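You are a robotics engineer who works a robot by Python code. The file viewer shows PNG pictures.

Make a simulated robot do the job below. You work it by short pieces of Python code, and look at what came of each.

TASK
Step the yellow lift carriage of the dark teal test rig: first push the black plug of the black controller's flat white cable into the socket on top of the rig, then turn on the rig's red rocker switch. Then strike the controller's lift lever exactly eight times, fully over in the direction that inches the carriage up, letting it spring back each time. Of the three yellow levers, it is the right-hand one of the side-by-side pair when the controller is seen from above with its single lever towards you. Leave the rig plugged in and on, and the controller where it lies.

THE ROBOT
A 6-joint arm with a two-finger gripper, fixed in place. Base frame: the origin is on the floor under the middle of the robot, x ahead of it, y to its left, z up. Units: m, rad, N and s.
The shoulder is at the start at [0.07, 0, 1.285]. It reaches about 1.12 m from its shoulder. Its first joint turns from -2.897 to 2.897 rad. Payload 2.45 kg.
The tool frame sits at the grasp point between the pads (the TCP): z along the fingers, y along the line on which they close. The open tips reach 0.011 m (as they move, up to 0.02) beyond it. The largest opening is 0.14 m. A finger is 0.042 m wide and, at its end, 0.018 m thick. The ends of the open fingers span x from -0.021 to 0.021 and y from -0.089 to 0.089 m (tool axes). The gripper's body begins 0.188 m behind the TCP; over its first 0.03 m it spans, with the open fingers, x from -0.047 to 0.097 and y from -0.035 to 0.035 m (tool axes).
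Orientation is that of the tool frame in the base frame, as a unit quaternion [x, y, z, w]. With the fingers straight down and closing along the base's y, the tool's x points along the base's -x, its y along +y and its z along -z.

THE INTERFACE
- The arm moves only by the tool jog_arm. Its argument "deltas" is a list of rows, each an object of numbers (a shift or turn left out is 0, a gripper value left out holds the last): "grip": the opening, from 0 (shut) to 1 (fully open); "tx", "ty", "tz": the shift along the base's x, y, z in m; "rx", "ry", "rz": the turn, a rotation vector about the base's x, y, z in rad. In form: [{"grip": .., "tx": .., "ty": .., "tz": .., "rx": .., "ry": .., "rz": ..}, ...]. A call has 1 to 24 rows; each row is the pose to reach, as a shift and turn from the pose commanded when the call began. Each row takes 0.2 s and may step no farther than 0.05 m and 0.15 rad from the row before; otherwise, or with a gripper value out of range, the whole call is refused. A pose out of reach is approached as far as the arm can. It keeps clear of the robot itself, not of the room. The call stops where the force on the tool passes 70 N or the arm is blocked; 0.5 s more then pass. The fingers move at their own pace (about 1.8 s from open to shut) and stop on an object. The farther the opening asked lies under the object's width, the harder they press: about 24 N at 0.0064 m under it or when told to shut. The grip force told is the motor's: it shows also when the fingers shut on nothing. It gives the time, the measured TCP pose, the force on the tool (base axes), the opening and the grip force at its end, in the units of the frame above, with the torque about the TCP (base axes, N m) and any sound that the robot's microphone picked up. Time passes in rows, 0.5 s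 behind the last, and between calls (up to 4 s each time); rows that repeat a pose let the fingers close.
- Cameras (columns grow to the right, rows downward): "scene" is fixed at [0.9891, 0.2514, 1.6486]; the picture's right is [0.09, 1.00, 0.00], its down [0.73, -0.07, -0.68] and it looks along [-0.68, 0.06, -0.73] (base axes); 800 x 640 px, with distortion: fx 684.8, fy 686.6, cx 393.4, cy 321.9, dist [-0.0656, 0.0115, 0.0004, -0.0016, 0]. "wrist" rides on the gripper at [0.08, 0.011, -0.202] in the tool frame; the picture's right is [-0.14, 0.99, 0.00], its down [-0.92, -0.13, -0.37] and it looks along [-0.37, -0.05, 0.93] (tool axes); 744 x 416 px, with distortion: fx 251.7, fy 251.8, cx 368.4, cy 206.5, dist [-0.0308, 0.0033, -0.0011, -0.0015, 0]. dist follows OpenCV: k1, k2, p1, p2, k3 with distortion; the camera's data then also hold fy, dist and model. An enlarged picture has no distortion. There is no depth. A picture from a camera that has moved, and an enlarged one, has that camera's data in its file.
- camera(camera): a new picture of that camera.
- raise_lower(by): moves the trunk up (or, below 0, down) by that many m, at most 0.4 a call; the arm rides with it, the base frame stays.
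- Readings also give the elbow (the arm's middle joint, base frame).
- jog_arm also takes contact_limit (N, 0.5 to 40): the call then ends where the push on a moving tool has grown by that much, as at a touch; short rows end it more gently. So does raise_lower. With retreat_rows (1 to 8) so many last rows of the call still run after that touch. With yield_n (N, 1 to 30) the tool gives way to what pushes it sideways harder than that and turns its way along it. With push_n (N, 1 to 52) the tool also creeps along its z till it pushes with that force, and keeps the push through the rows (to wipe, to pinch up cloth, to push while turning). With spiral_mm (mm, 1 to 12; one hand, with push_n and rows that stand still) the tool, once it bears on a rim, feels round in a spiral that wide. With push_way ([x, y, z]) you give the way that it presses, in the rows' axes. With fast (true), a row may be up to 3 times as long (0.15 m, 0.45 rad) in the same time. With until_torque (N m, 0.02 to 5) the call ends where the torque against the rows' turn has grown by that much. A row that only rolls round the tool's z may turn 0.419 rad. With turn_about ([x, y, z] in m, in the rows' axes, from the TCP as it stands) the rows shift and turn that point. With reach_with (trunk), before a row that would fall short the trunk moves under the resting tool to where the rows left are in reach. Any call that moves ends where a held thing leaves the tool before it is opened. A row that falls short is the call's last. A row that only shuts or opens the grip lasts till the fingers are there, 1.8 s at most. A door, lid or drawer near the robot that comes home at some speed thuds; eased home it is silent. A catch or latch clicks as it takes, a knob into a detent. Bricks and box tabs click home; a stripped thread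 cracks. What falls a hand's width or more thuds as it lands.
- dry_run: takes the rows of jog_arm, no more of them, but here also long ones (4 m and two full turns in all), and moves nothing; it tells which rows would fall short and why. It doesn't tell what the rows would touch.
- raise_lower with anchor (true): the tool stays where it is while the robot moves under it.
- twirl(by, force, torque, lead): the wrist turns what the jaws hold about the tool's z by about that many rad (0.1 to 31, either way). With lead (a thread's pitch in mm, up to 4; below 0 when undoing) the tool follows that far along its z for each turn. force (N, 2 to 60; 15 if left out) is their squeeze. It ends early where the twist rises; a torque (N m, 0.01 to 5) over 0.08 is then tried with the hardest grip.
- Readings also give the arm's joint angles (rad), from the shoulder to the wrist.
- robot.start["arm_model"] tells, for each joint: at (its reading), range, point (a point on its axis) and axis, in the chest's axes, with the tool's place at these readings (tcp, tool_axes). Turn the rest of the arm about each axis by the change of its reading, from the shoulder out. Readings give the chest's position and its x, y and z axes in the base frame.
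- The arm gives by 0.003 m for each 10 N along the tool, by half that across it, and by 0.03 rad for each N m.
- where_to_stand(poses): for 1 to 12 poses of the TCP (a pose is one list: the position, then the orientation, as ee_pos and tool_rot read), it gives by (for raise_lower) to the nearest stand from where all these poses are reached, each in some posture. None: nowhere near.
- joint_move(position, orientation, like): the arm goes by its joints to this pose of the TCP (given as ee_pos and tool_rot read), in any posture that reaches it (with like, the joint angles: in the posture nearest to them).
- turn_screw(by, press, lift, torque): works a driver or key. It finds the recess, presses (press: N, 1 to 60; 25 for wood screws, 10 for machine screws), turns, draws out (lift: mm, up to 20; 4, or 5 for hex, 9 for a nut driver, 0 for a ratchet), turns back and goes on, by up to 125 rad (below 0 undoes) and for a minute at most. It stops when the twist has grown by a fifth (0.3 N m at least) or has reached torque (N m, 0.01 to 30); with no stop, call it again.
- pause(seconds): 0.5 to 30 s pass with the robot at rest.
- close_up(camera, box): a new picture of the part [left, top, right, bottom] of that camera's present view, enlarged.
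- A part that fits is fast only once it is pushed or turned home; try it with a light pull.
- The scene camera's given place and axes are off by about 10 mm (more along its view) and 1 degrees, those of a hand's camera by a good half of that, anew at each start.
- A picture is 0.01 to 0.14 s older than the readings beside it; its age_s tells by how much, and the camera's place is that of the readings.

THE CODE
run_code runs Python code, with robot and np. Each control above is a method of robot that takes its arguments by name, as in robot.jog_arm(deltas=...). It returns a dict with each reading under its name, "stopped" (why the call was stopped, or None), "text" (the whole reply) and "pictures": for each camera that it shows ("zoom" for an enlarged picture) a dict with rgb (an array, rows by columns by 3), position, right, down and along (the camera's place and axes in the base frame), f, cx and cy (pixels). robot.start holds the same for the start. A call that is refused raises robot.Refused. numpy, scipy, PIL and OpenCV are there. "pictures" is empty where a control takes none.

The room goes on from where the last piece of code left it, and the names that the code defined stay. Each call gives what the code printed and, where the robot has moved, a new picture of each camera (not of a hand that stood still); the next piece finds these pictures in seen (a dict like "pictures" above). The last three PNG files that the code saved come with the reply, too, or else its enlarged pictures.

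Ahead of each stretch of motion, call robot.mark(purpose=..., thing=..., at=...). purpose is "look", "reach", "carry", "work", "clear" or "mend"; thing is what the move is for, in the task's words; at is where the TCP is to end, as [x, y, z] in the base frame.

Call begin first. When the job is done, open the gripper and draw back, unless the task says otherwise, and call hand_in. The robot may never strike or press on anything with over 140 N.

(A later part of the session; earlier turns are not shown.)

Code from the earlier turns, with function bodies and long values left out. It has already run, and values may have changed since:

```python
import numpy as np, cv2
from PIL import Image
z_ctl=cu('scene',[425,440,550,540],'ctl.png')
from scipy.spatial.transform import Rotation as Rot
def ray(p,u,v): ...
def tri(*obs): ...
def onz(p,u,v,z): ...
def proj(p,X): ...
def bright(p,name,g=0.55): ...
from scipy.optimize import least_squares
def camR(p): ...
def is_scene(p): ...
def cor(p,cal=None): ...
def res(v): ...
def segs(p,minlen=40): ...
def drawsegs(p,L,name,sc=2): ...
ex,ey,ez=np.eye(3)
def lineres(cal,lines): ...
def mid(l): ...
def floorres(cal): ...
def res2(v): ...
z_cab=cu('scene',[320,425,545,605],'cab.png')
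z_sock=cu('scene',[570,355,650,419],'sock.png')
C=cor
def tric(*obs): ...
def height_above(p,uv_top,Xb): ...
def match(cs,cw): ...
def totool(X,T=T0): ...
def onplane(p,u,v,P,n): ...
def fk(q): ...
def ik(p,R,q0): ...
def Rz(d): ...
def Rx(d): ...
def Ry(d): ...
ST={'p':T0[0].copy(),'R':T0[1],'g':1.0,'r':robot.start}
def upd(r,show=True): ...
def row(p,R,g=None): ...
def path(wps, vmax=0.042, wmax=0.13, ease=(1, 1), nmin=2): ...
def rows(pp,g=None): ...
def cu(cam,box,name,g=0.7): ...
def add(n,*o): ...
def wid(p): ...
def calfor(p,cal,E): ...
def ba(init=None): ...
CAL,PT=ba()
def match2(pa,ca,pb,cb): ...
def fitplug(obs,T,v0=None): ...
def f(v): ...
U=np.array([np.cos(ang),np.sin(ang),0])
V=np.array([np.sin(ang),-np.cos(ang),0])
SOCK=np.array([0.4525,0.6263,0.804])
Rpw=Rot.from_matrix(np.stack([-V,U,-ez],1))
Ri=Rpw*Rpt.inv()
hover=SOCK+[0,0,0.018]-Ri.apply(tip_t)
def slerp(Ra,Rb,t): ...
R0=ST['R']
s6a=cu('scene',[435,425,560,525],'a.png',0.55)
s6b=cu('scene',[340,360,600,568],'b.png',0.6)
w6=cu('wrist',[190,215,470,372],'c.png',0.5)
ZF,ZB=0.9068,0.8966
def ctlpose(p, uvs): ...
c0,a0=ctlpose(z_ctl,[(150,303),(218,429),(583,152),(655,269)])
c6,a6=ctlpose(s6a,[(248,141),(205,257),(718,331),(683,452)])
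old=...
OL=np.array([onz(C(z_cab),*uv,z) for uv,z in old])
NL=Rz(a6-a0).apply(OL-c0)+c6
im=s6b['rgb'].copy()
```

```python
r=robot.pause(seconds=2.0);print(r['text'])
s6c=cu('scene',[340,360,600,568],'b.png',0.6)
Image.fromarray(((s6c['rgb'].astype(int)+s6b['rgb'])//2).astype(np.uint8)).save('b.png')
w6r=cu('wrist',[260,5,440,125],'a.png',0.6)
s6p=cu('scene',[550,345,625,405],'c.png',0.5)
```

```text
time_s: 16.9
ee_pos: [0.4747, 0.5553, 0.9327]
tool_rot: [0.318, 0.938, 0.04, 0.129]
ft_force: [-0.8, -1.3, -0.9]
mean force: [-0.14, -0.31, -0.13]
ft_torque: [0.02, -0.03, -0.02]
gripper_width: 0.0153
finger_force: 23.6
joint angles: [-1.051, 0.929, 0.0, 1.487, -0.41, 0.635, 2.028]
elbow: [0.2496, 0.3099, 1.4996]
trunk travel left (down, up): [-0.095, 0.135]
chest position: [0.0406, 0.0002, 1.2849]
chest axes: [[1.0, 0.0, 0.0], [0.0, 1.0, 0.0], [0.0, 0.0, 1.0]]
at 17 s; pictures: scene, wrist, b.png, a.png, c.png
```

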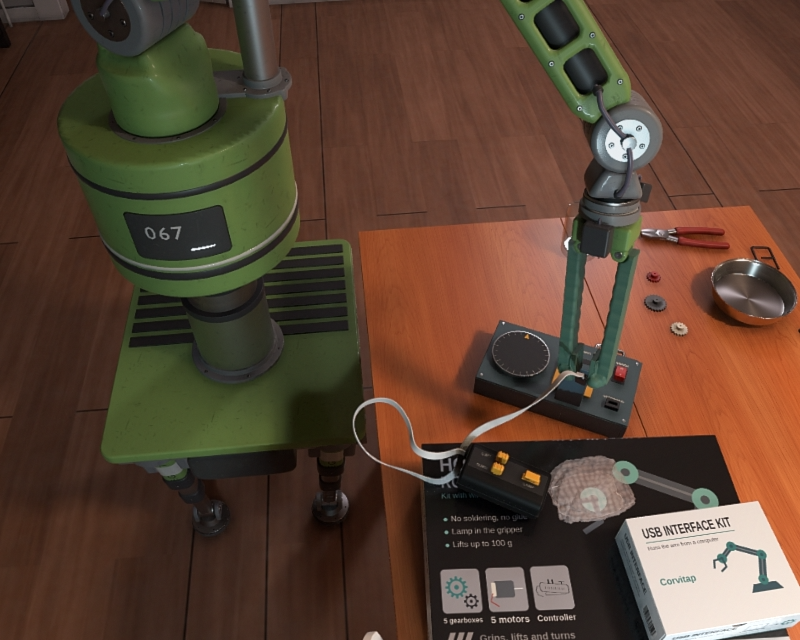

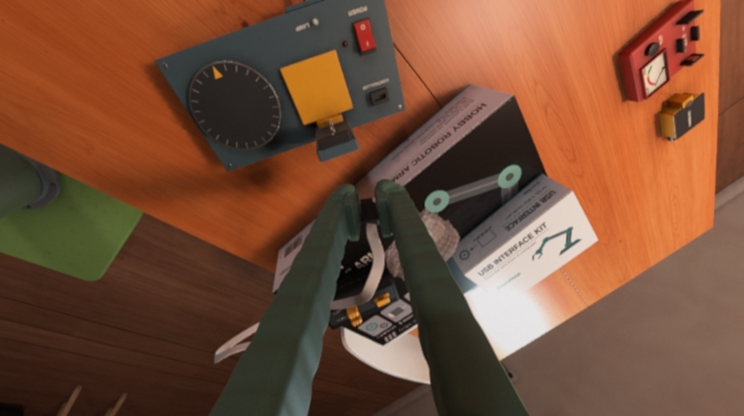

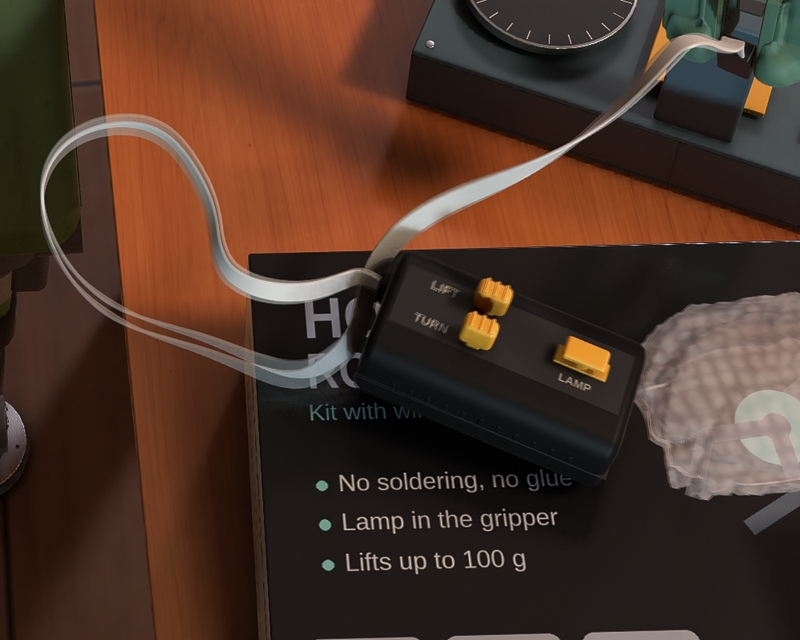

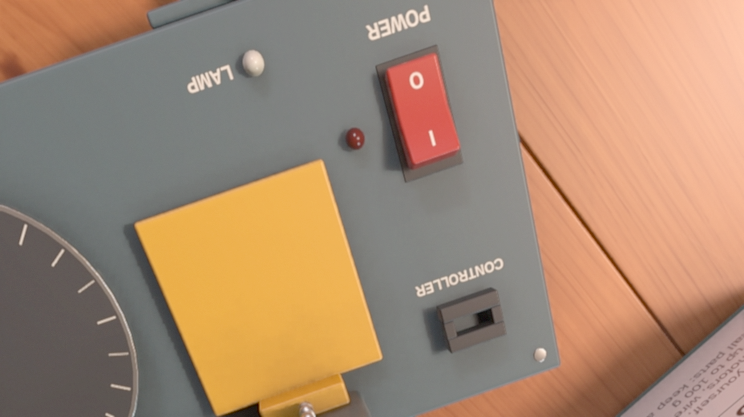

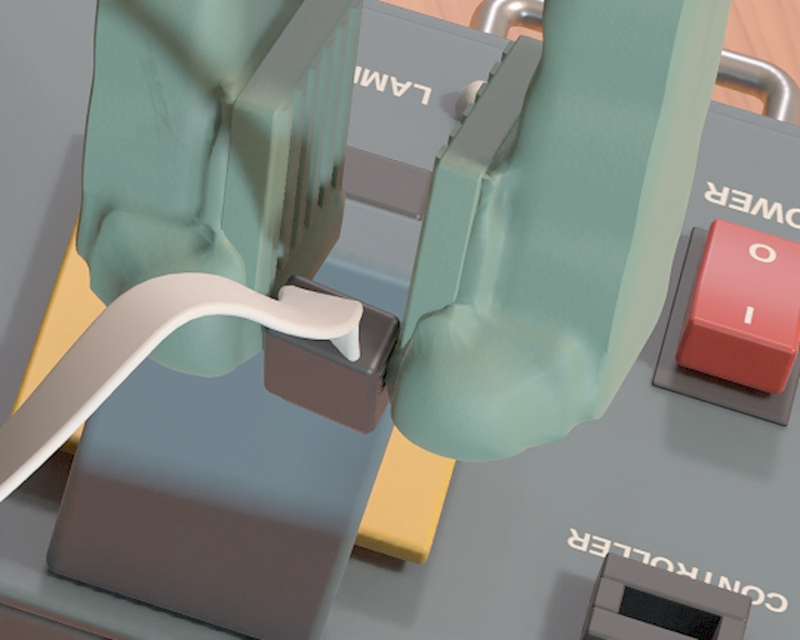

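```python
upd(r,False);T6=(ST['p'].copy(),ST['R']);W6=seen['wrist']
pp=path([([0.456,0.615,0.905],slerp(R0,Ri,0.975)),(hover+[0.002,-0.002,0.022],Ri),(hover,Ri)],vmax=0.01,wmax=0.05,nmin=24)
print(len(pp))
r=upd(robot.jog_arm(deltas=rows(pp)))
T7=(ST['p'].copy(),ST['R'])
s7=cu('scene',[570,365,650,429],'a.png',0.5)
w7=cu('wrist',[305,165,429,235],'b.png',0.5)
s7c=cu('scene',[340,340,670,604],'c.png')
```

```text
24
time_s: 21.8
ee_pos: [0.4425, 0.6344, 0.845]
tool_rot: [0.247, 0.94, -0.045, 0.23]
ft_force: [1.0, 0.3, -0.5]
ft_torque: [0.03, -0.02, -0.03]
gripper_width: 0.0153
finger_force: 24.2
joint angles: [-1.239, 1.344, 0.0, 0.906, -0.559, 1.026, 2.077]
elbow: [0.2039, 0.3939, 1.3395]
joints allow a turn about the tool's z of: [0.873, -5.061]
trunk travel left (down, up): [-0.095, 0.135]
chest position: [0.0406, 0.0003, 1.2849]
chest axes: [[1.0, 0.0, 0.0], [0.0, 1.0, -0.0001], [0.0, 0.0001, 1.0]]
at 23 s; pictures: scene, wrist, a.png, b.png, c.png
```

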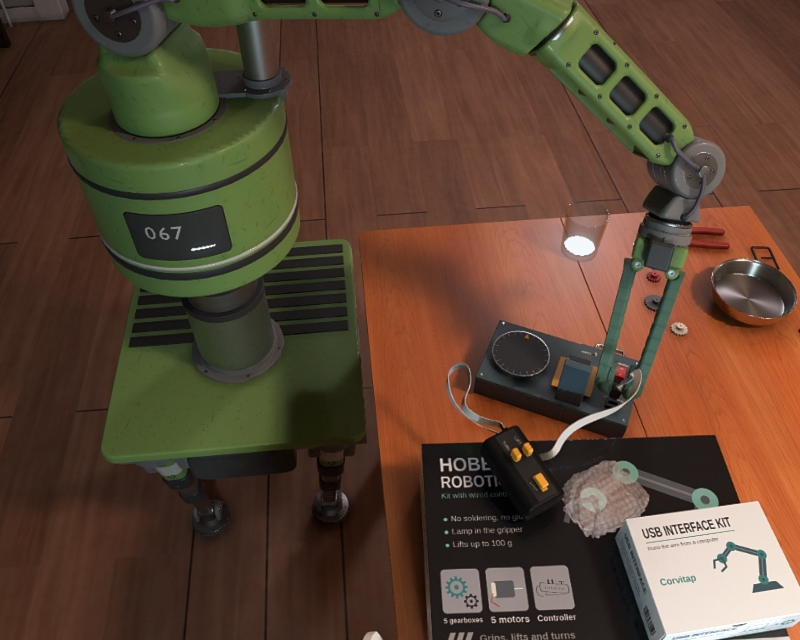

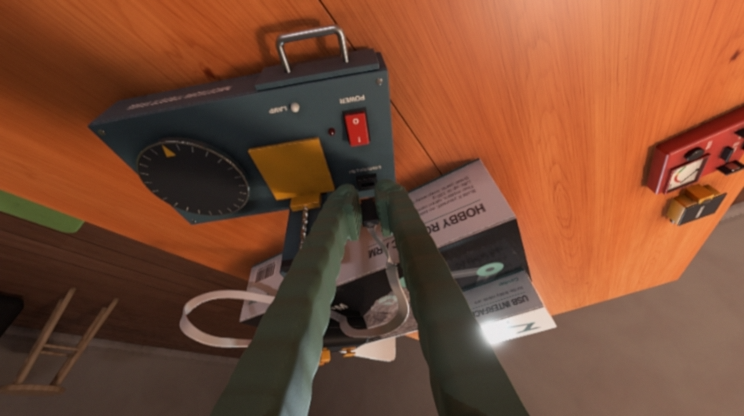

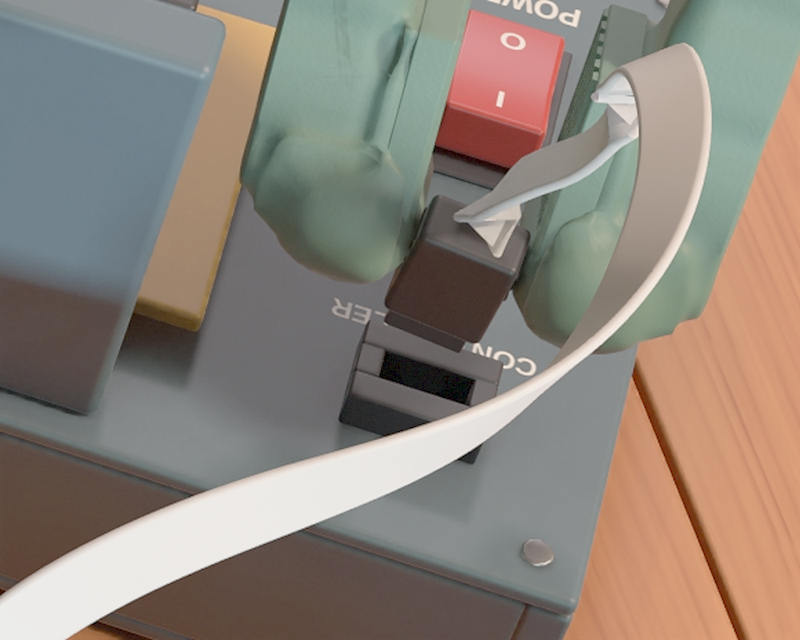

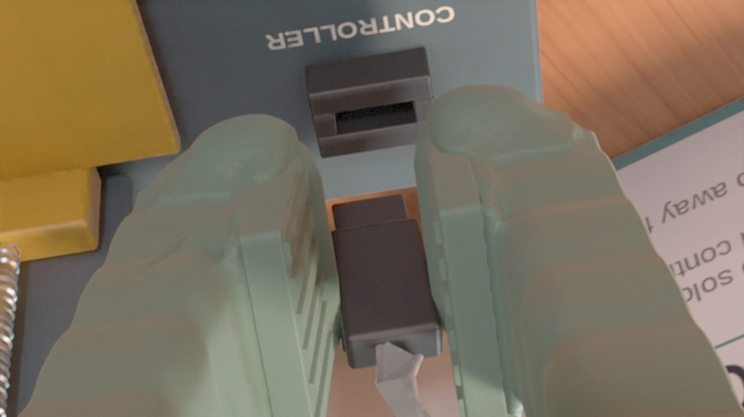

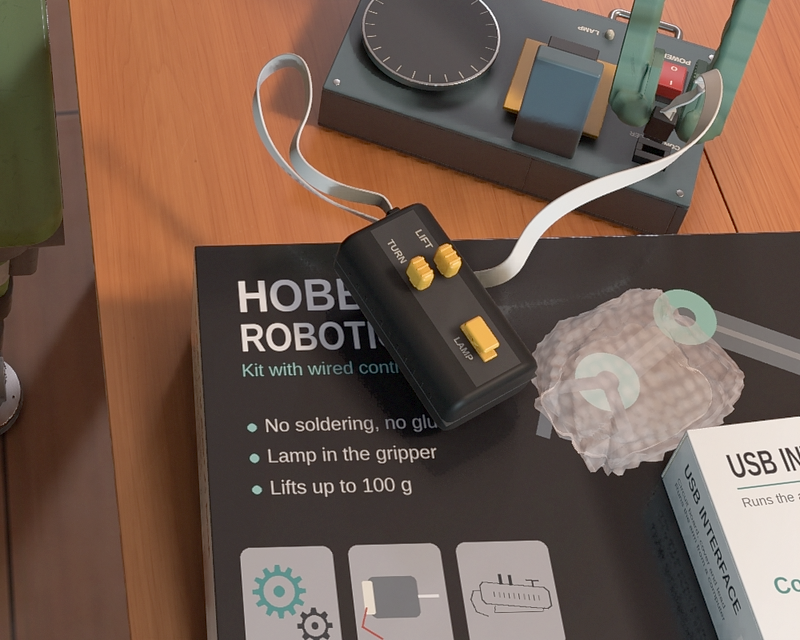

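```python
W7=seen['wrist'];S7=seen['scene']
s7z=cu('scene',[595,378,635,410],'a.png',0.4)
w7z=cu('wrist',[315,170,419,228],'b.png',0.4)
s7b=cu('scene',[475,415,665,567],'c.png',0.7)
```

```text
at 27 s; pictures: a.png, b.png, c.png
```

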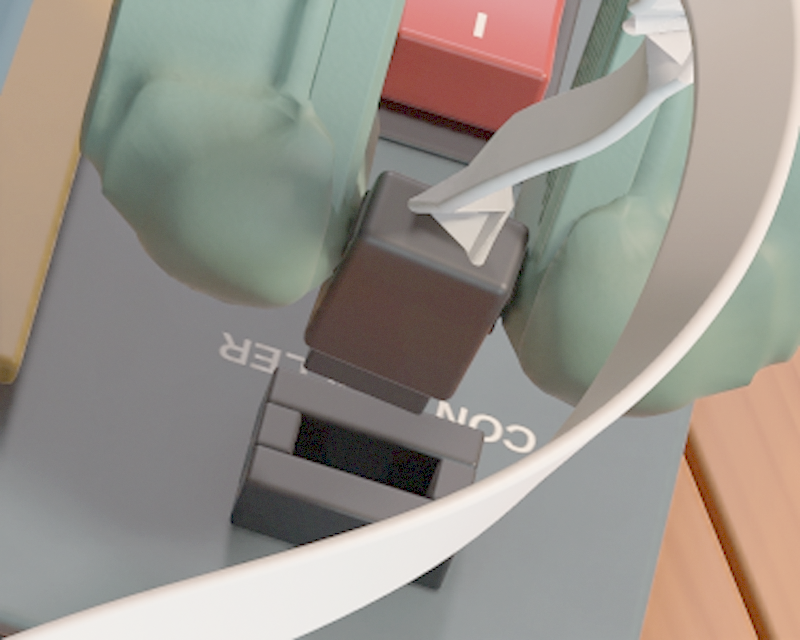

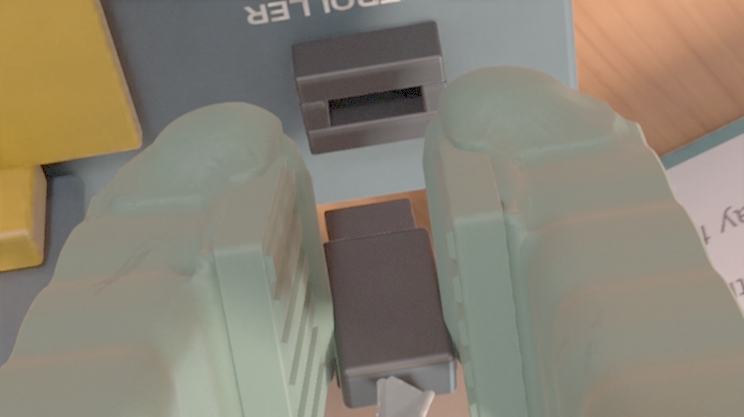

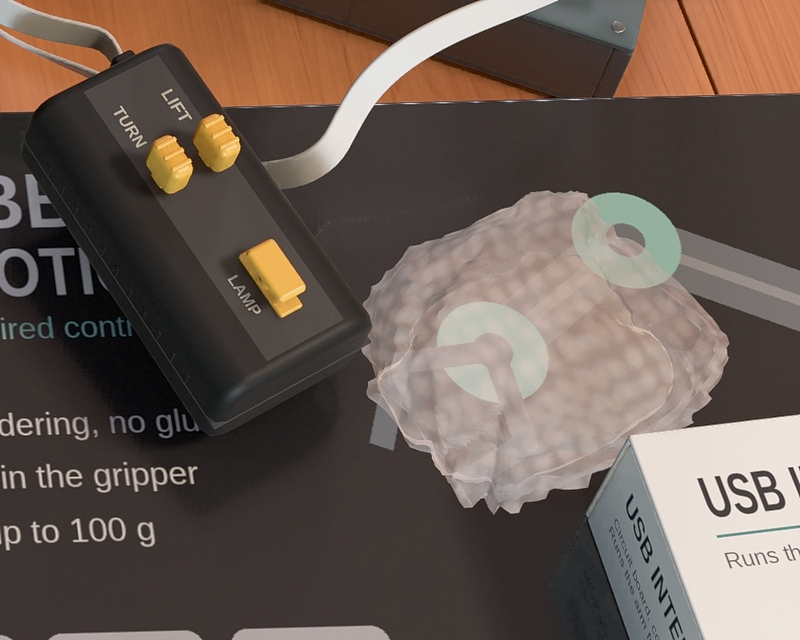

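```python
so=[((300,413),(328,99)),((441,459),(422,86)),((428,498),(425,111)),((291,454),(332,126)),((277,367),(298,79)),((483,433),(441,57)),((246,481),(311,153))]
SP=[]
for a,b in so:
    X,e=tric((s7z,*a),(w7z,*b));SP.append(X);print(X,round(e[0],4))
SP=np.array(SP);print('slot centre',SP[:4].mean(0))
for a,b in [((385,173),(343,368)),((527,226),(450,355)),((357,238),(347,406)),((505,291),(452,392))]:
    X,e=tric((s7z,*a),(w7z,*b));print('rear',X,totool(X,T7),round(e[0],4))
obs=[(w7z,'tl',(326,211)),(w7z,'tr',(409,199)),(w7z,'fl',(325,243)),(w7z,'fr',(426,229)),(w7z,'bl',(343,368)),(w7z,'br',(450,355)),(w7z,'bl_',(347,406)),(w7z,'br_',(452,392)),
(s7z,'bl',(385,173)),(s7z,'br',(527,226)),(s7z,'bl_',(357,238)),(s7z,'br_',(505,291)),(s7z,'fl_',(306,341)),(s7z,'fr_',(450,399)),(s7z,'tl_',(305,368)),(s7z,'tr_',(421,414))]
v7=fitplug(obs,T7)
Rp=T7[1]*Rot.from_rotvec(v7[3:]);pc=T7[0]+T7[1].apply(v7[:3]);tip=pc+Rp.apply([0,0,0.018])
B=np.stack([U,V,ez])
print('tip',tip,'rel (u,v,z)',B@(tip-SP[:4].mean(0)));print((B@Rp.as_matrix()).T)
print(np.degrees(B@(Rpw*Rp.inv()).as_rotvec()))
```

```text
[0.4465 0.624  0.8017] 0.0019
[0.4533 0.6359 0.8019] 0.0017
[0.4576 0.6333 0.8018] 0.0018
[0.4511 0.6214 0.8018] 0.0017
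[0.4408 0.6233 0.8017] 0.0018
[0.4506 0.6411 0.8019] 0.0017
[0.4536 0.6159 0.8016] 0.0016
slot centre [0.4521 0.6287 0.8018]
rear [0.4495 0.6205 0.8469] [-0.0124 -0.0087  0.0039] 0.0016
rear [0.4568 0.6321 0.8468] [-0.0129  0.005   0.0047] 0.0015
rear [0.4565 0.6157 0.8465] [-0.0198 -0.0095  0.0081] 0.0017
rear [0.4637 0.6277 0.8464] [-0.02    0.0045  0.0087] 0.0015
centre [-0.0108 -0.0034  0.0149] axis [ 0.5358 -0.0629  0.842 ] width axis [-0.0683  0.9907  0.1174] phi 32.47290563374735 res [-13.9  -2.9 -14.4   0.3 -15.2  -1.2 -15.2   1.9 -14.7   3.2 -15.4   4.1 -17.3   1.6 -19.    3.7  16.2  -2.7  11.2   4.9  13.9   0.    3.3   8.1
  11.9   4.5   2.8   7.   13.1   2.2   9.3   6.7]
a0 -0.006245188151713182 reach 0.015614953475693827
tip [0.4535 0.624  0.8186] rel (u,v,z) [-0.0034  0.0035  0.0168]
[[ 0.123  -0.9884  0.0894]
 [ 0.9918  0.1194 -0.0447]
 [-0.0335 -0.0942 -0.995 ]]
[-5.2823  2.249   6.9718]
at 27 s; pictures: none, as the robot has not moved
```

```python
def register(obs):
    def f(e):
        c=CAL.copy();c[6:]+=e
        return np.r_[np.concatenate([(proj(cor(p,c),X)[0]-uv)/p['f']/max(0.001,0.7/p['f']) for p,uv,X in obs]),e/np.array([.003]*3+[.003]*3)]
    s=least_squares(f,np.zeros(6),x_scale=.001);print('E',s.x,s.fun.round(1));return s.x
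EX=[]
def C(p):
    c=CAL.copy()
    for pos,e in EX:
        if np.allclose(p['position'],pos,atol=1e-3):c[6:]+=e;break
    return cor(p,c)
print(W7['position'],w7z['position'],w7['position'])
SC=[onz(C(s7z),*a,0.804) for a,b in so]
e7=register([(w7z,b,X) for (a,b),X in zip(so,SC)]+[(W7,(380.5,81.5),PT['rig s2']),(W7,(101,132),PT['rig s3']),(W7,(192,218),PT['rig s4'])])
EX.append((w7z['position'],e7))
SP=np.array([tric((s7z,*a),(w7z,*b))[0] for a,b in so]);print(SP[:4].mean(0))
v7=fitplug(obs,T7)
Rp=T7[1]*Rot.from_rotvec(v7[3:]);pc=T7[0]+T7[1].apply(v7[:3]);tip=pc+Rp.apply([0,0,0.018])
print('tip',tip,'rel (u,v,z)',B@(tip-SP[:4].mean(0)));print((B@Rp.as_matrix()).T)
print(np.degrees(B@(Rpw*Rp.inv()).as_rotvec()))
# free the plug's sizes as well
def f(v):
    R=Rot.from_rotvec(v[3:6]);hx,hy,hz,tx,ty,tz=v[6:]
    M={'tl':[tx,-ty,tz],'tr':[tx,ty,tz],'fl':[hx,-hy,hz],'fr':[hx,hy,hz],'bl':[hx,-hy,-hz],'br':[hx,hy,-hz]}
    for k in list(M):M[k+'_']=[-M[k][0],M[k][1],M[k][2]]
    return np.concatenate([proj(C(p),v[:3]+(R*Rpw).apply(M[k]))[0]-uv for p,k,uv in obs])
s=least_squares(f,np.r_[pc,0,0,0,.0043,.0068,.0104,.002,.0057,.018],x_scale=.001)
print(s.x[6:],np.degrees(B@s.x[3:6]),B@(s.x[:3]+(Rot.from_rotvec(s.x[3:6])*Rpw).apply([0,0,s.x[11]])-SP[:4].mean(0)),s.fun.round(1))
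```

```text
[0.3017 0.7187 0.9879] [0.3017 0.7187 0.9878] [0.3017 0.7187 0.9878]
E [-0.0032  0.0024  0.0034 -0.0017  0.0004 -0.0077] [-1.9 -0.   0.8 -0.7  0.2  0.3 -0.4 -0.3 -0.8 -0.6  1.2 -0.5  0.9  0.3 -0.6  1.5  0.  -0.6  0.9  4.  -1.1  0.8  1.1 -0.6  0.1 -2.6]
[0.4527 0.6262 0.804 ]
centre [-0.013  -0.0046  0.0138] axis [ 0.5327 -0.068   0.8436] width axis [-0.0146  0.9959  0.0894] phi 32.26954214421012 res [ 0.5 -4.2  1.  -3.9 -1.5 -1.7 -0.3 -2.1 -0.2  4.4  0.6  1.9  0.6  2.9  0.2  1.8  1.6 -5.1 -0.7 -3.7  4.6 -0.2 -3.2  1.7  1.4  4.7 -5.   1.1  1.
  1.6 -0.5  0.9]
a0 -0.0042822437588811175 reach 0.017501790897292265
tip [0.4542 0.6221 0.8205] rel (u,v,z) [-0.0029  0.0034  0.0165]
[[ 0.0625 -0.9941  0.0881]
 [ 0.9973  0.0588 -0.0441]
 [-0.0386 -0.0907 -0.9951]]
[-5.1341  2.3746  3.4825]
[0.0041 0.0069 0.0101 0.0019 0.0057 0.0174] [ 4.5713 -2.4653 -3.4593] [-0.0029  0.0036  0.017 ] [ 0.5 -0.6  1.6 -0.5 -2.3  1.4  1.1  0.5 -1.6  2.3  1.4 -0.7 -0.9 -0.4  0.9 -2.  -1.2 -2.3 -0.7  0.4  3.2 -1.2 -1.8  1.9  0.9  1.8 -2.6 -0.6  1.1
  0.2  0.5 -0.1]
at 27 s; pictures: none, as the robot has not moved
```

```python
tip_t=np.array([-0.0014,-0.002,0.0255])
ta=ST['R'].apply(tip_t)
w=np.radians(B.T@np.array([-3.3,1.3,3.3]));d=B.T@np.array([0.0029,-0.0035,0])
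def mk(d,w=(0,0,0),g=None):
    o=dict(tx=d[0],ty=d[1],tz=d[2],rx=w[0],ry=w[1],rz=w[2])
    if g is not None:o['grip']=g
    return {k:float(v) for k,v in o.items()}
rr=[mk(d*a+[0,0,-0.014*b],w*a) for a,b in [(.2,.1),(.5,.3),(.8,.55),(1,.8),(1,1)]]
r=upd(robot.jog_arm(deltas=rr,turn_about=ta.tolist()))
T8=(ST['p'].copy(),ST['R'])
s8z=cu('scene',[595,378,635,410],'a.png',0.4)
w8z=cu('wrist',[315,170,419,228],'b.png',0.4)
```

```text
time_s: 32.8
ee_pos: [0.4396, 0.6386, 0.8298]
tool_rot: [0.219, 0.939, -0.033, 0.262]
ft_force: [0.5, -0.2, 0.4]
ft_torque: [0.06, 0.0, -0.05]
gripper_width: 0.0153
finger_force: 23.8
joint angles: [-1.269, 1.363, 0.0, 0.939, -0.66, 0.984, 2.14]
elbow: [0.1942, 0.3949, 1.3298]
joints allow a turn about the tool's z of: [0.873, -5.061]
trunk travel left (down, up): [-0.095, 0.135]
chest position: [0.0406, 0.0003, 1.2849]
chest axes: [[1.0, 0.0, 0.0], [0.0, 1.0, -0.0001], [0.0, 0.0001, 1.0]]
at 33 s; pictures: scene, wrist, a.png, b.png
```

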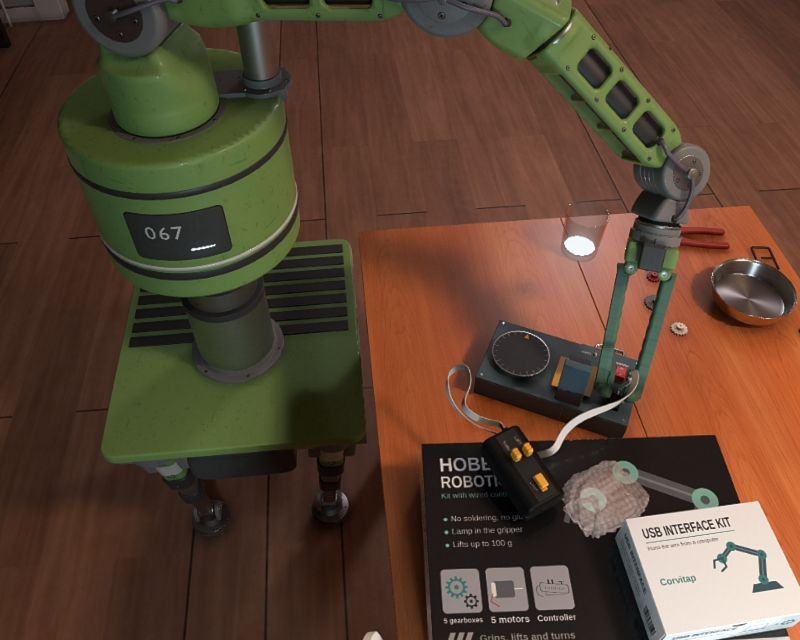

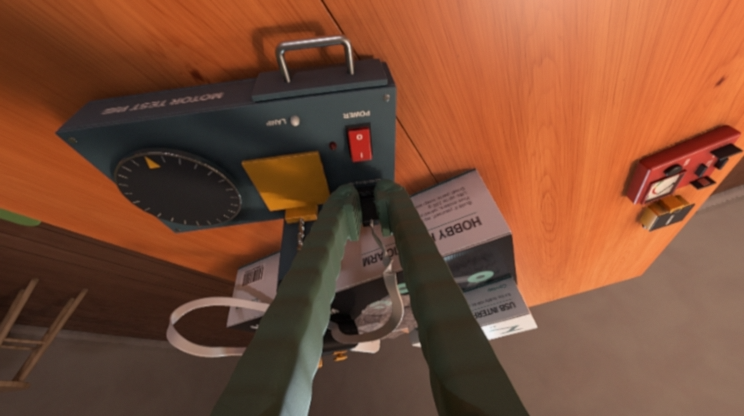

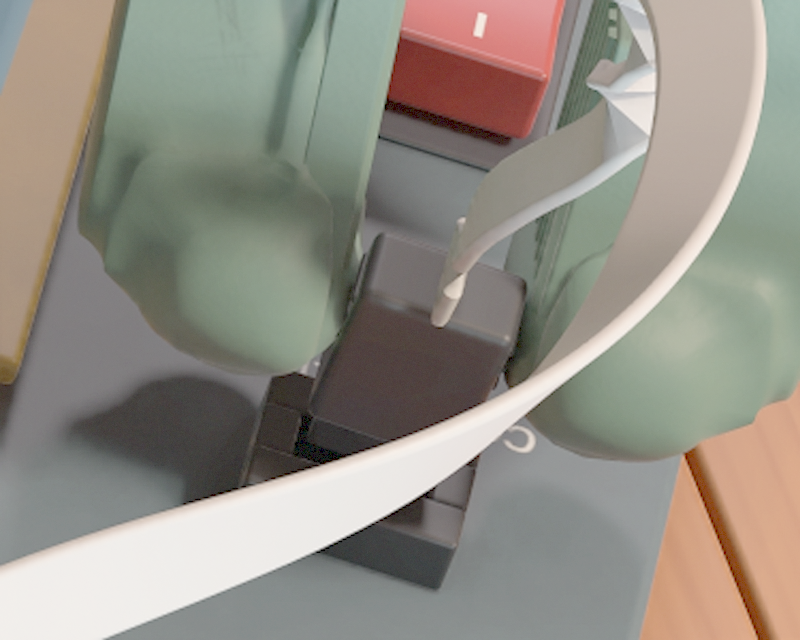

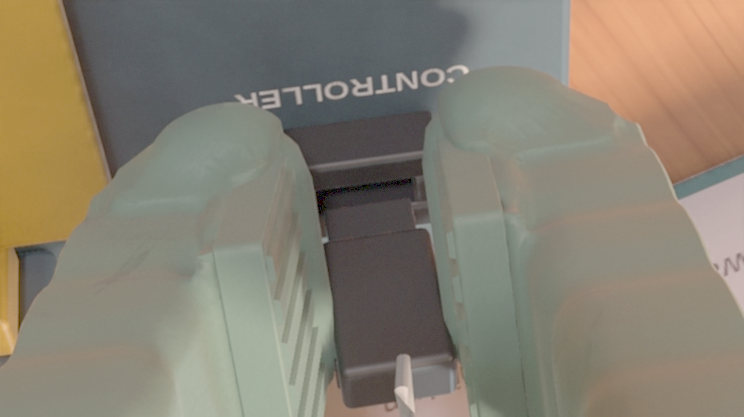

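```python
W8=seen['wrist']
def register(obs,e0=np.zeros(6),sg=(.003,.003)):
    def f(e):
        c=CAL.copy();c[6:]+=e
        return np.r_[np.concatenate([(proj(cor(p,c),X)[0]-uv)/p['f']/max(0.001,0.7/p['f']) for p,uv,X in obs]),(e-e0)/np.repeat(sg,3)]
    s=least_squares(f,e0,x_scale=.001);print('E',s.x,s.fun.round(1));return s.x
bs=SC[5].copy();bs[2]=0.7968
e8=register([(w8z,(412,178),SC[1]),(w8z,(415,202),SC[2]),(w8z,(429,111),bs),(W8,(387,98),PT['rig s2']),(W8,(73,139),PT['rig s3']),(W8,(180.5,227),PT['rig s4'])],e7,(.0015,.001))
EX.append((w8z['position'],e8))
obs=[(w8z,'tl',(327,211)),(w8z,'tr',(410,199)),(w8z,'fl',(326,243)),(w8z,'fr',(427,230)),(w8z,'bl',(343,368)),(w8z,'br',(450,355)),(w8z,'bl_',(347,406)),(w8z,'br_',(452,392)),
(s8z,'bl',(381,234)),(s8z,'br',(524,280)),(s8z,'bl_',(360,299)),(s8z,'br_',(509,343)),(s8z,'fl_',(310,415)),(s8z,'tl_',(309,442))]
v8=fitplug(obs,T8)
s=least_squares(f,np.r_[SOCK+[0,0,.02],0,0,0,.0043,.0068,.0104,.002,.0057,.018],x_scale=.001)
print(s.x[6:],np.degrees(B@s.x[3:6]),B@(s.x[:3]+(Rot.from_rotvec(s.x[3:6])*Rpw).apply([0,0,s.x[11]])-SP[:4].mean(0)),s.fun.round(1))
```

```text
E [-0.004   0.0013  0.0034 -0.0016 -0.0002 -0.0084] [ 1.2 -1.4 -0.7 -1.   0.2 -0.2 -0.1  2.5  1.   0.6 -3.8  2.9 -0.5 -0.8  0.   0.1 -0.6 -0.8]
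centre [-0.0132 -0.0054  0.0138] axis [ 0.5205 -0.0705  0.851 ] width axis [-0.0293  0.9945  0.1003] phi 31.450175609987905 res [-0.5 -2.8 -0.6 -1.6 -2.4 -1.4 -1.8 -1.6 -0.5  2.6 -0.3  1.2 -0.7  1.8 -1.7  1.8  2.8 -3.4 -0.1 -1.8  4.5 -1.3 -3.8  2.8  1.7  2.3  0.4  3.5]
a0 -0.004215952545033081 reach 0.017275074950633733
[0.0041 0.0069 0.0102 0.0005 0.0058 0.0189] [ 0.3218 -0.8158 -0.5418] [0.0003 0.0011 0.0014] [-0.5 -0.7  0.6  0.3 -2.7  0.9 -0.   0.2 -2.1  1.4  0.3 -0.4 -1.8 -0.4 -0.5 -0.8 -0.1 -0.9  0.4  0.4  3.2 -1.7 -1.6  2.2  2.   1.5  0.7 -0.1]
at 33 s; pictures: none, as the robot has not moved
```

```python
d=B.T@np.array([-0.0003,-0.001,0])
robot.mark(purpose='work',thing='black plug into the socket',at=(ST['p']+d+[0,0,-0.010]).tolist())
rr=[mk(d+[0,0,-z*1e-3]) for z in [0.5,1.5,2.5,3.5,5,6.5,8,9,10,11,12,13]]
r=upd(robot.jog_arm(deltas=rr,contact_limit=12))
T9=(ST['p'].copy(),ST['R']);print(B@(T9[0]-T8[0]))
s9z=cu('scene',[595,378,635,410],'a.png',0.4)
w9z=cu('wrist',[315,170,419,228],'b.png',0.4)
```

```text
time_s: 36.0
ee_pos: [0.4374, 0.6388, 0.8203]
tool_rot: [0.218, 0.939, -0.034, 0.264]
ft_force: [-0.1, -0.5, 7.0]
ft_torque: [-0.06, -0.05, -0.03]
gripper_width: 0.0153
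finger_force: 24.1
joint angles: [-1.272, 1.384, 0.0, 0.922, -0.663, 0.984, 2.147]
elbow: [0.1919, 0.3995, 1.32]
joints allow a turn about the tool's z of: [0.873, -5.061]
trunk travel left (down, up): [-0.095, 0.135]
chest position: [0.0403, -0.0002, 1.285]
chest axes: [[1.0, 0.0, 0.0003], [0.0, 1.0, 0.0004], [-0.0003, -0.0004, 1.0]]
heard: snap
[-0.0009 -0.002  -0.0095]
at 36 s; pictures: scene, wrist, a.png, b.png
```

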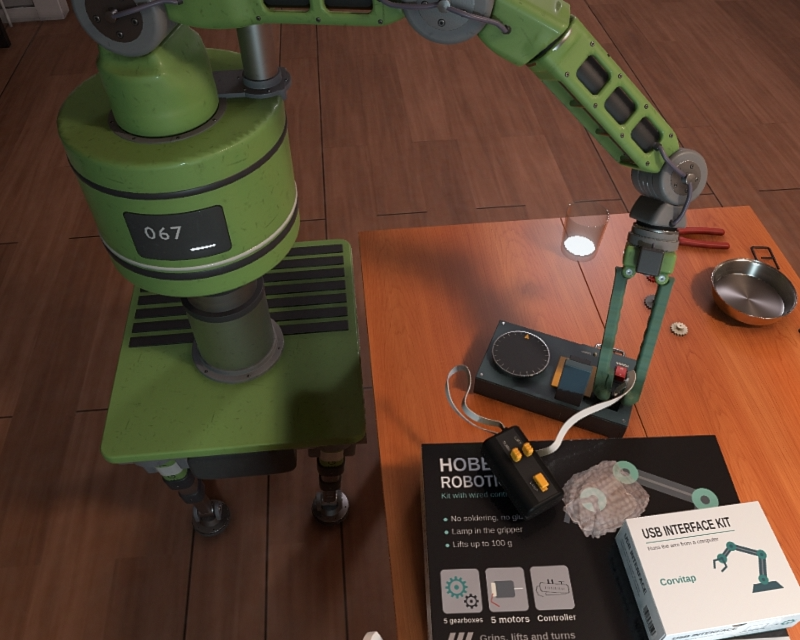

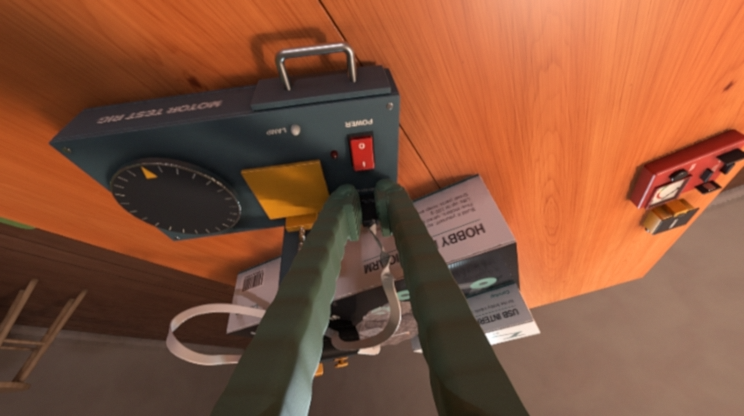

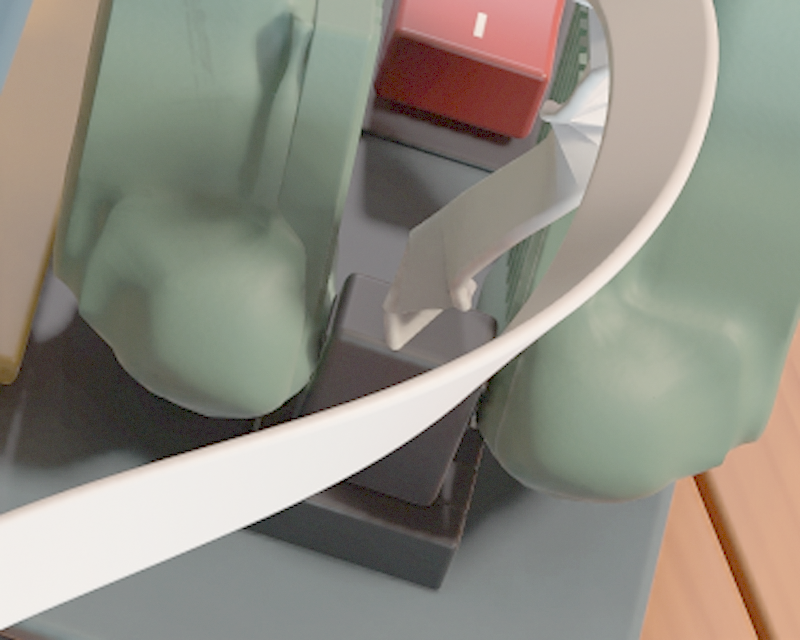

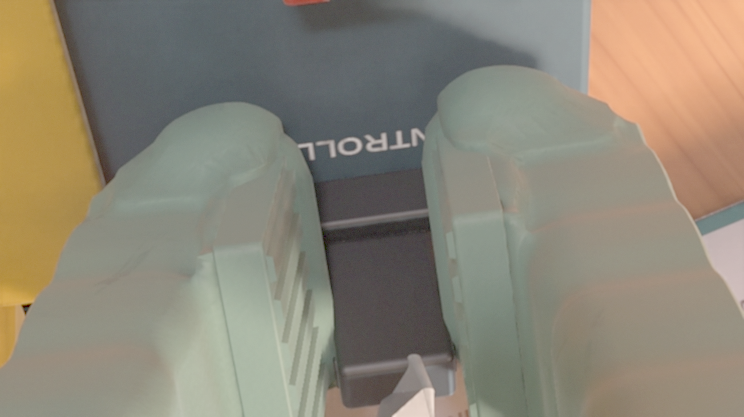

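```python
rr=[mk([0,0,z*1e-3]) for z in [-1,-2,-2,0,2,3.2,3.2,3.2,3.2]]
r=upd(robot.jog_arm(deltas=rr))
T10=(ST['p'].copy(),ST['R']);print(B@(T10[0]-T9[0]))
s10z=cu('scene',[595,378,635,410],'a.png',0.4)
w10z=cu('wrist',[315,170,419,228],'b.png',0.4)
```

```text
time_s: 37.8
ee_pos: [0.4375, 0.6388, 0.8203]
tool_rot: [0.217, 0.939, -0.033, 0.263]
ft_force: [-0.3, -1.0, 2.7]
mean force: [0.69, -0.72, 3.47]
ft_torque: [-0.03, -0.04, 0.0]
gripper_width: 0.0153
finger_force: 23.6
joint angles: [-1.272, 1.381, 0.0, 0.927, -0.661, 0.981, 2.147]
elbow: [0.1934, 0.3965, 1.3246]
joints allow a turn about the tool's z of: [0.873, -5.061]
trunk travel left (down, up): [-0.095, 0.135]
chest position: [0.0405, 0.0, 1.2849]
chest axes: [[1.0, 0.0, 0.0001], [0.0, 1.0, 0.0002], [-0.0001, -0.0002, 1.0]]
[0.     0.0001 0.    ]
at 38 s; pictures: scene, wrist, a.png, b.png
```

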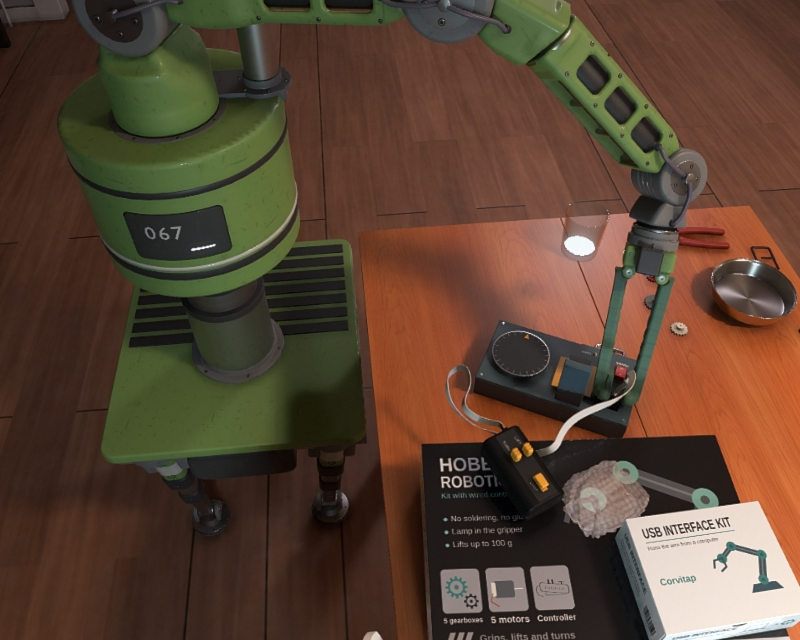

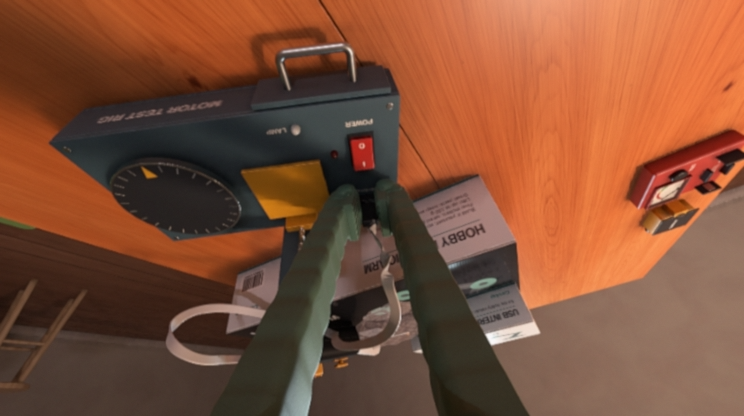

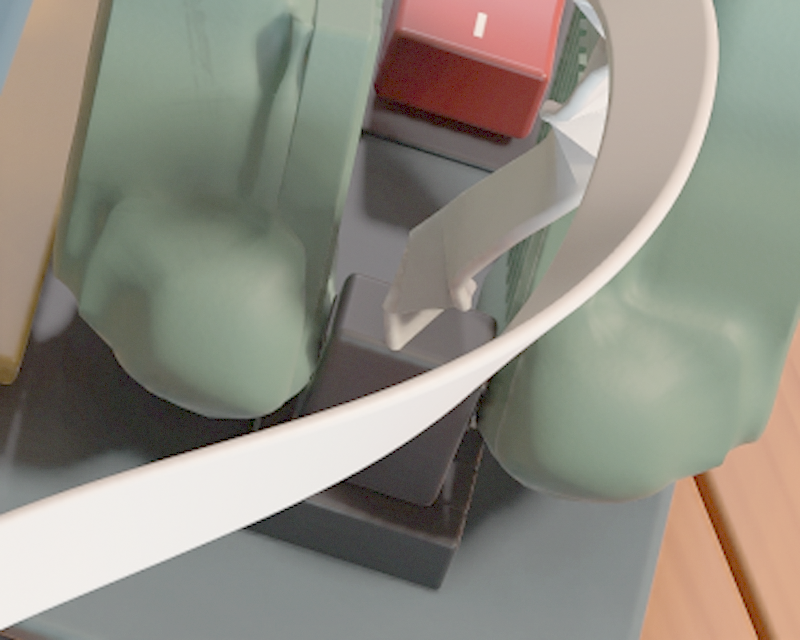

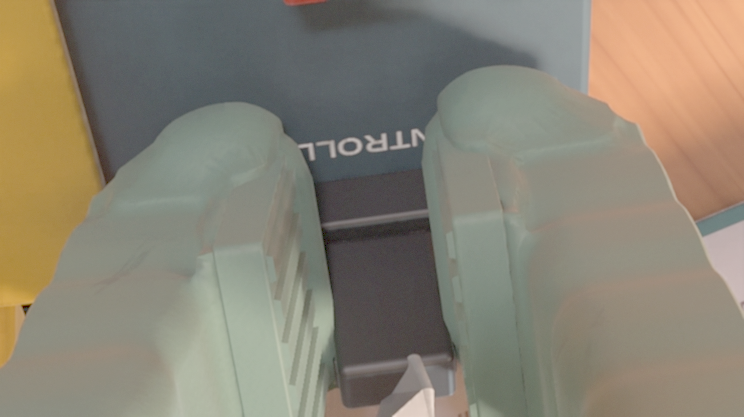

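```python
rr=[mk([0,0,z*1e-3]) for z in [1.5,3,3.6,3.6,3.6,3.6]]
r=upd(robot.jog_arm(deltas=rr))
T10=(ST['p'].copy(),ST['R']);print(B@(T10[0]-T9[0]))
s10z=cu('scene',[595,378,635,410],'a.png',0.4)
w10z=cu('wrist',[315,170,419,228],'b.png',0.4)
```

```text
time_s: 39.1
ee_pos: [0.4385, 0.6379, 0.8229]
tool_rot: [0.218, 0.94, -0.033, 0.261]
ft_force: [-0.8, -0.1, -4.6]
mean force: [-0.57, -0.52, -3.9]
ft_torque: [0.02, 0.08, -0.05]
gripper_width: 0.0153
finger_force: 23.8
joint angles: [-1.271, 1.374, 0.0, 0.932, -0.658, 0.979, 2.143]
elbow: [0.1955, 0.398, 1.3278]
joints allow a turn about the tool's z of: [0.873, -5.061]
trunk travel left (down, up): [-0.095, 0.135]
chest position: [0.0407, 0.0004, 1.2849]
chest axes: [[1.0, 0.0, -0.0001], [0.0, 1.0, -0.0002], [0.0001, 0.0002, 1.0]]
[-0.0003  0.0014  0.0026]
at 39 s; pictures: scene, wrist, a.png, b.png
```

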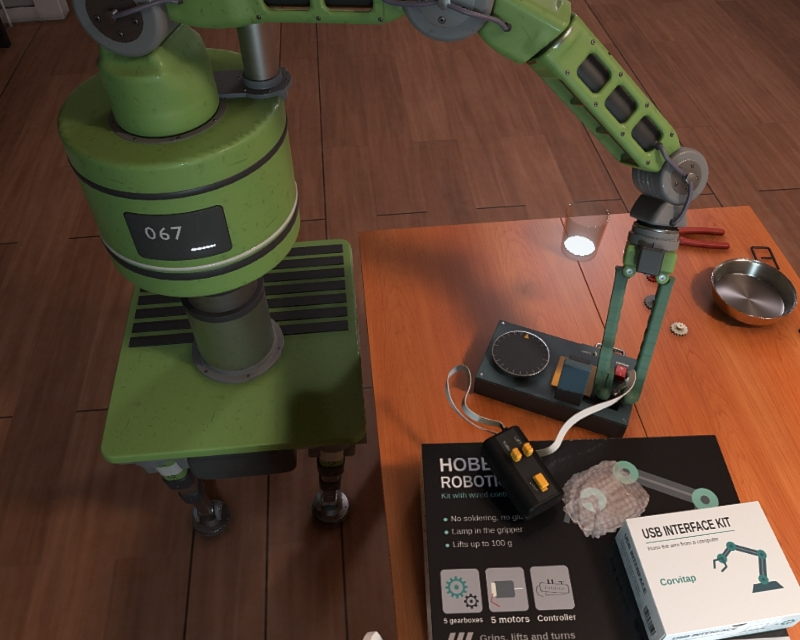

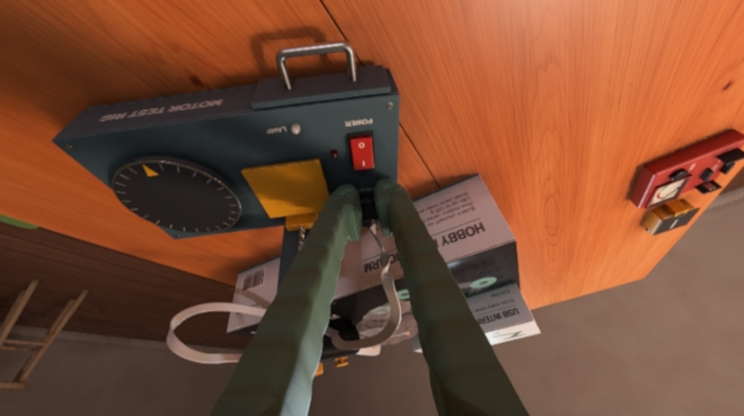

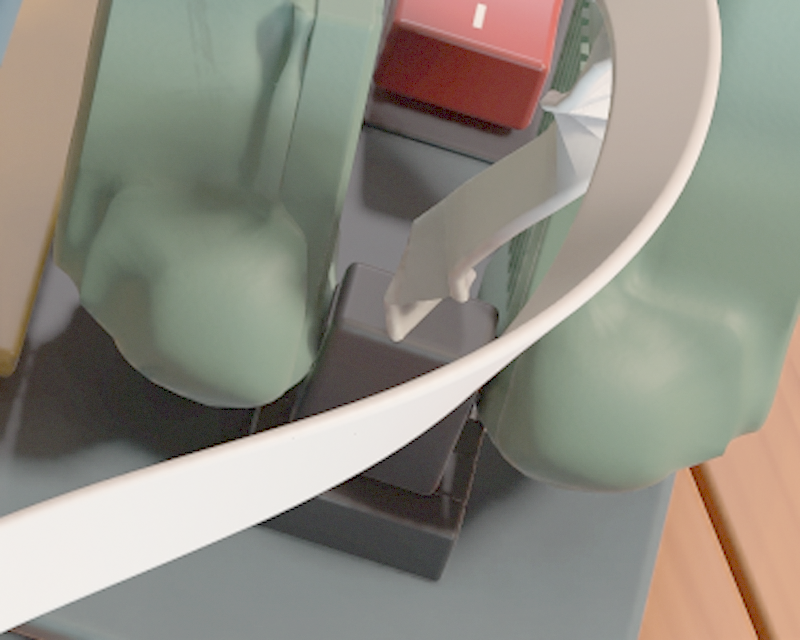

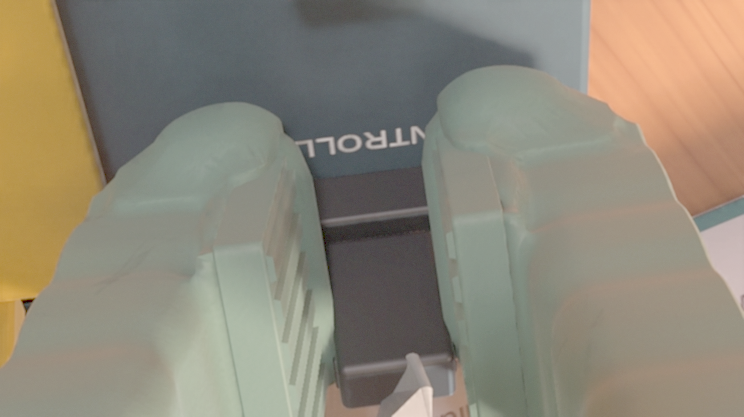

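```python
e6=register([(w6r,(540,355),PT['rig screw']),(w6r,(452,320),SC[0]),(w6r,(491,308),SC[1]),(w6r,(494,323),SC[2]),(w6r,(457,337),SC[3]),(W6,(166,65),PT['rig s3']),(W6,(231.5,164.5),PT['rig s4']),(W6,(216,73),PT['dial tri'])])
EX.append((w6r['position'],e6))
for a,b in [((468,108),(387,70)),((565,138),(435,53)),((545,232),(457,151)),((444,201),(412,166)),((500,197),(432,138)),((513,139),(417,80)),((283,129),(321,160)),((200,418),(381,358))]:
    X,e=tric((z_sock,*a),(w6r,*b));print(X,B@(X-SOCK),round(e[0],4))
OFF=SOCK+[0,0,0.011]-(T9[0]+T9[1].apply([-0.0105,-0.001,0.0098]));print('offset',OFF,B@OFF)
for sx in(1,-1):
  for sy in(-1,1):print(sx,sy,B@(T9[0]+OFF+T9[1].apply([sx*0.0125,sy*0.017,0.0075])-SOCK))
```

```text
E [-0.0022  0.0025  0.002  -0.0019  0.0004 -0.0038] [ 0.5  2.7  0.6 -0.3 -0.3 -1.  -0.8 -0.3 -0.3 -2.3 -0.5  0.4 -2.2  1.1  2.8  2.1 -0.7  0.8  0.7 -0.6  0.1 -1.3]
[0.3828 0.6556 0.8022] [-0.0078 -0.0752 -0.0018] 0.0001
[0.3901 0.6692 0.8018] [ 0.0076 -0.0754 -0.0022] 0.0002
[0.412  0.6565 0.8079] [ 0.007  -0.05    0.0039] 0.0007
[0.4047 0.6431 0.8081] [-0.0082 -0.05    0.0041] 0.0002
[0.404  0.6528 0.8068] [-0.0001 -0.0553  0.0028] 0.0001
[0.3907 0.6602 0.8036] [-0.     -0.0705 -0.0004] 0.0
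[0.3842 0.6245 0.8028] [-0.0344 -0.059  -0.0012] 0.0003
[0.4378 0.5952 0.803 ] [-0.0344  0.0021 -0.001 ] 0.0001
offset [ 0.0028 -0.0057 -0.0022] [-0.0037  0.0052 -0.0022]
1 -1 [-0.0167 -0.02    0.0004]
1 1 [ 0.0172 -0.022   0.0022]
-1 -1 [-0.0161  0.0015  0.0132]
-1 1 [ 0.0178 -0.0005  0.0149]
at 39 s; pictures: none, as the robot has not moved
```

```python
def uvz(u,v,z):return B.T@np.array([u,v,z])*1e-3
robot.mark(purpose='clear',thing='black plug',at=(ST['p']+uvz(0,-12,10)).tolist())
r=upd(robot.jog_arm(deltas=[mk(uvz(0,0,-2)),mk(uvz(0,0,-3.2)),mk(uvz(0,0,-3.2),g=0.17)]),False)
print(r['ft_force'],r['gripper_width'])
robot.mark(purpose='reach',thing='red rocker switch',at=(ST['p']+uvz(21,-34,19)).tolist())
rr=[mk(uvz(*a)) for a in [(0,-2,3),(0,-8,10),(1,-17,18),(5,-26,23),(12,-32,24),(18,-34,22),(21,-34,19)]]
r=upd(robot.jog_arm(deltas=rr))
T11=(ST['p'].copy(),ST['R'])
s11=cu('scene',[580,345,670,417],'a.png',0.55)
w11=cu('wrist',[290,165,432,245],'b.png',0.5)
```

```text
[-0.2, -0.2, 0.6] 0.0236
time_s: 42.0
ee_pos: [0.4198, 0.6739, 0.8389]
tool_rot: [0.219, 0.939, -0.034, 0.262]
ft_force: [-0.1, 1.0, 0.2]
ft_torque: [-0.03, 0.02, -0.02]
gripper_width: 0.0236
finger_force: 0.0
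joint angles: [-1.309, 1.438, 0.0, 0.738, -0.604, 1.105, 2.084]
elbow: [0.1787, 0.4038, 1.3036]
joints allow a turn about the tool's z of: [0.873, -5.061]
trunk travel left (down, up): [-0.095, 0.135]
chest position: [0.0406, 0.0002, 1.2849]
chest axes: [[1.0, 0.0, 0.0], [0.0, 1.0, 0.0], [0.0, 0.0, 1.0]]
at 42 s; pictures: scene, wrist, a.png, b.png
```

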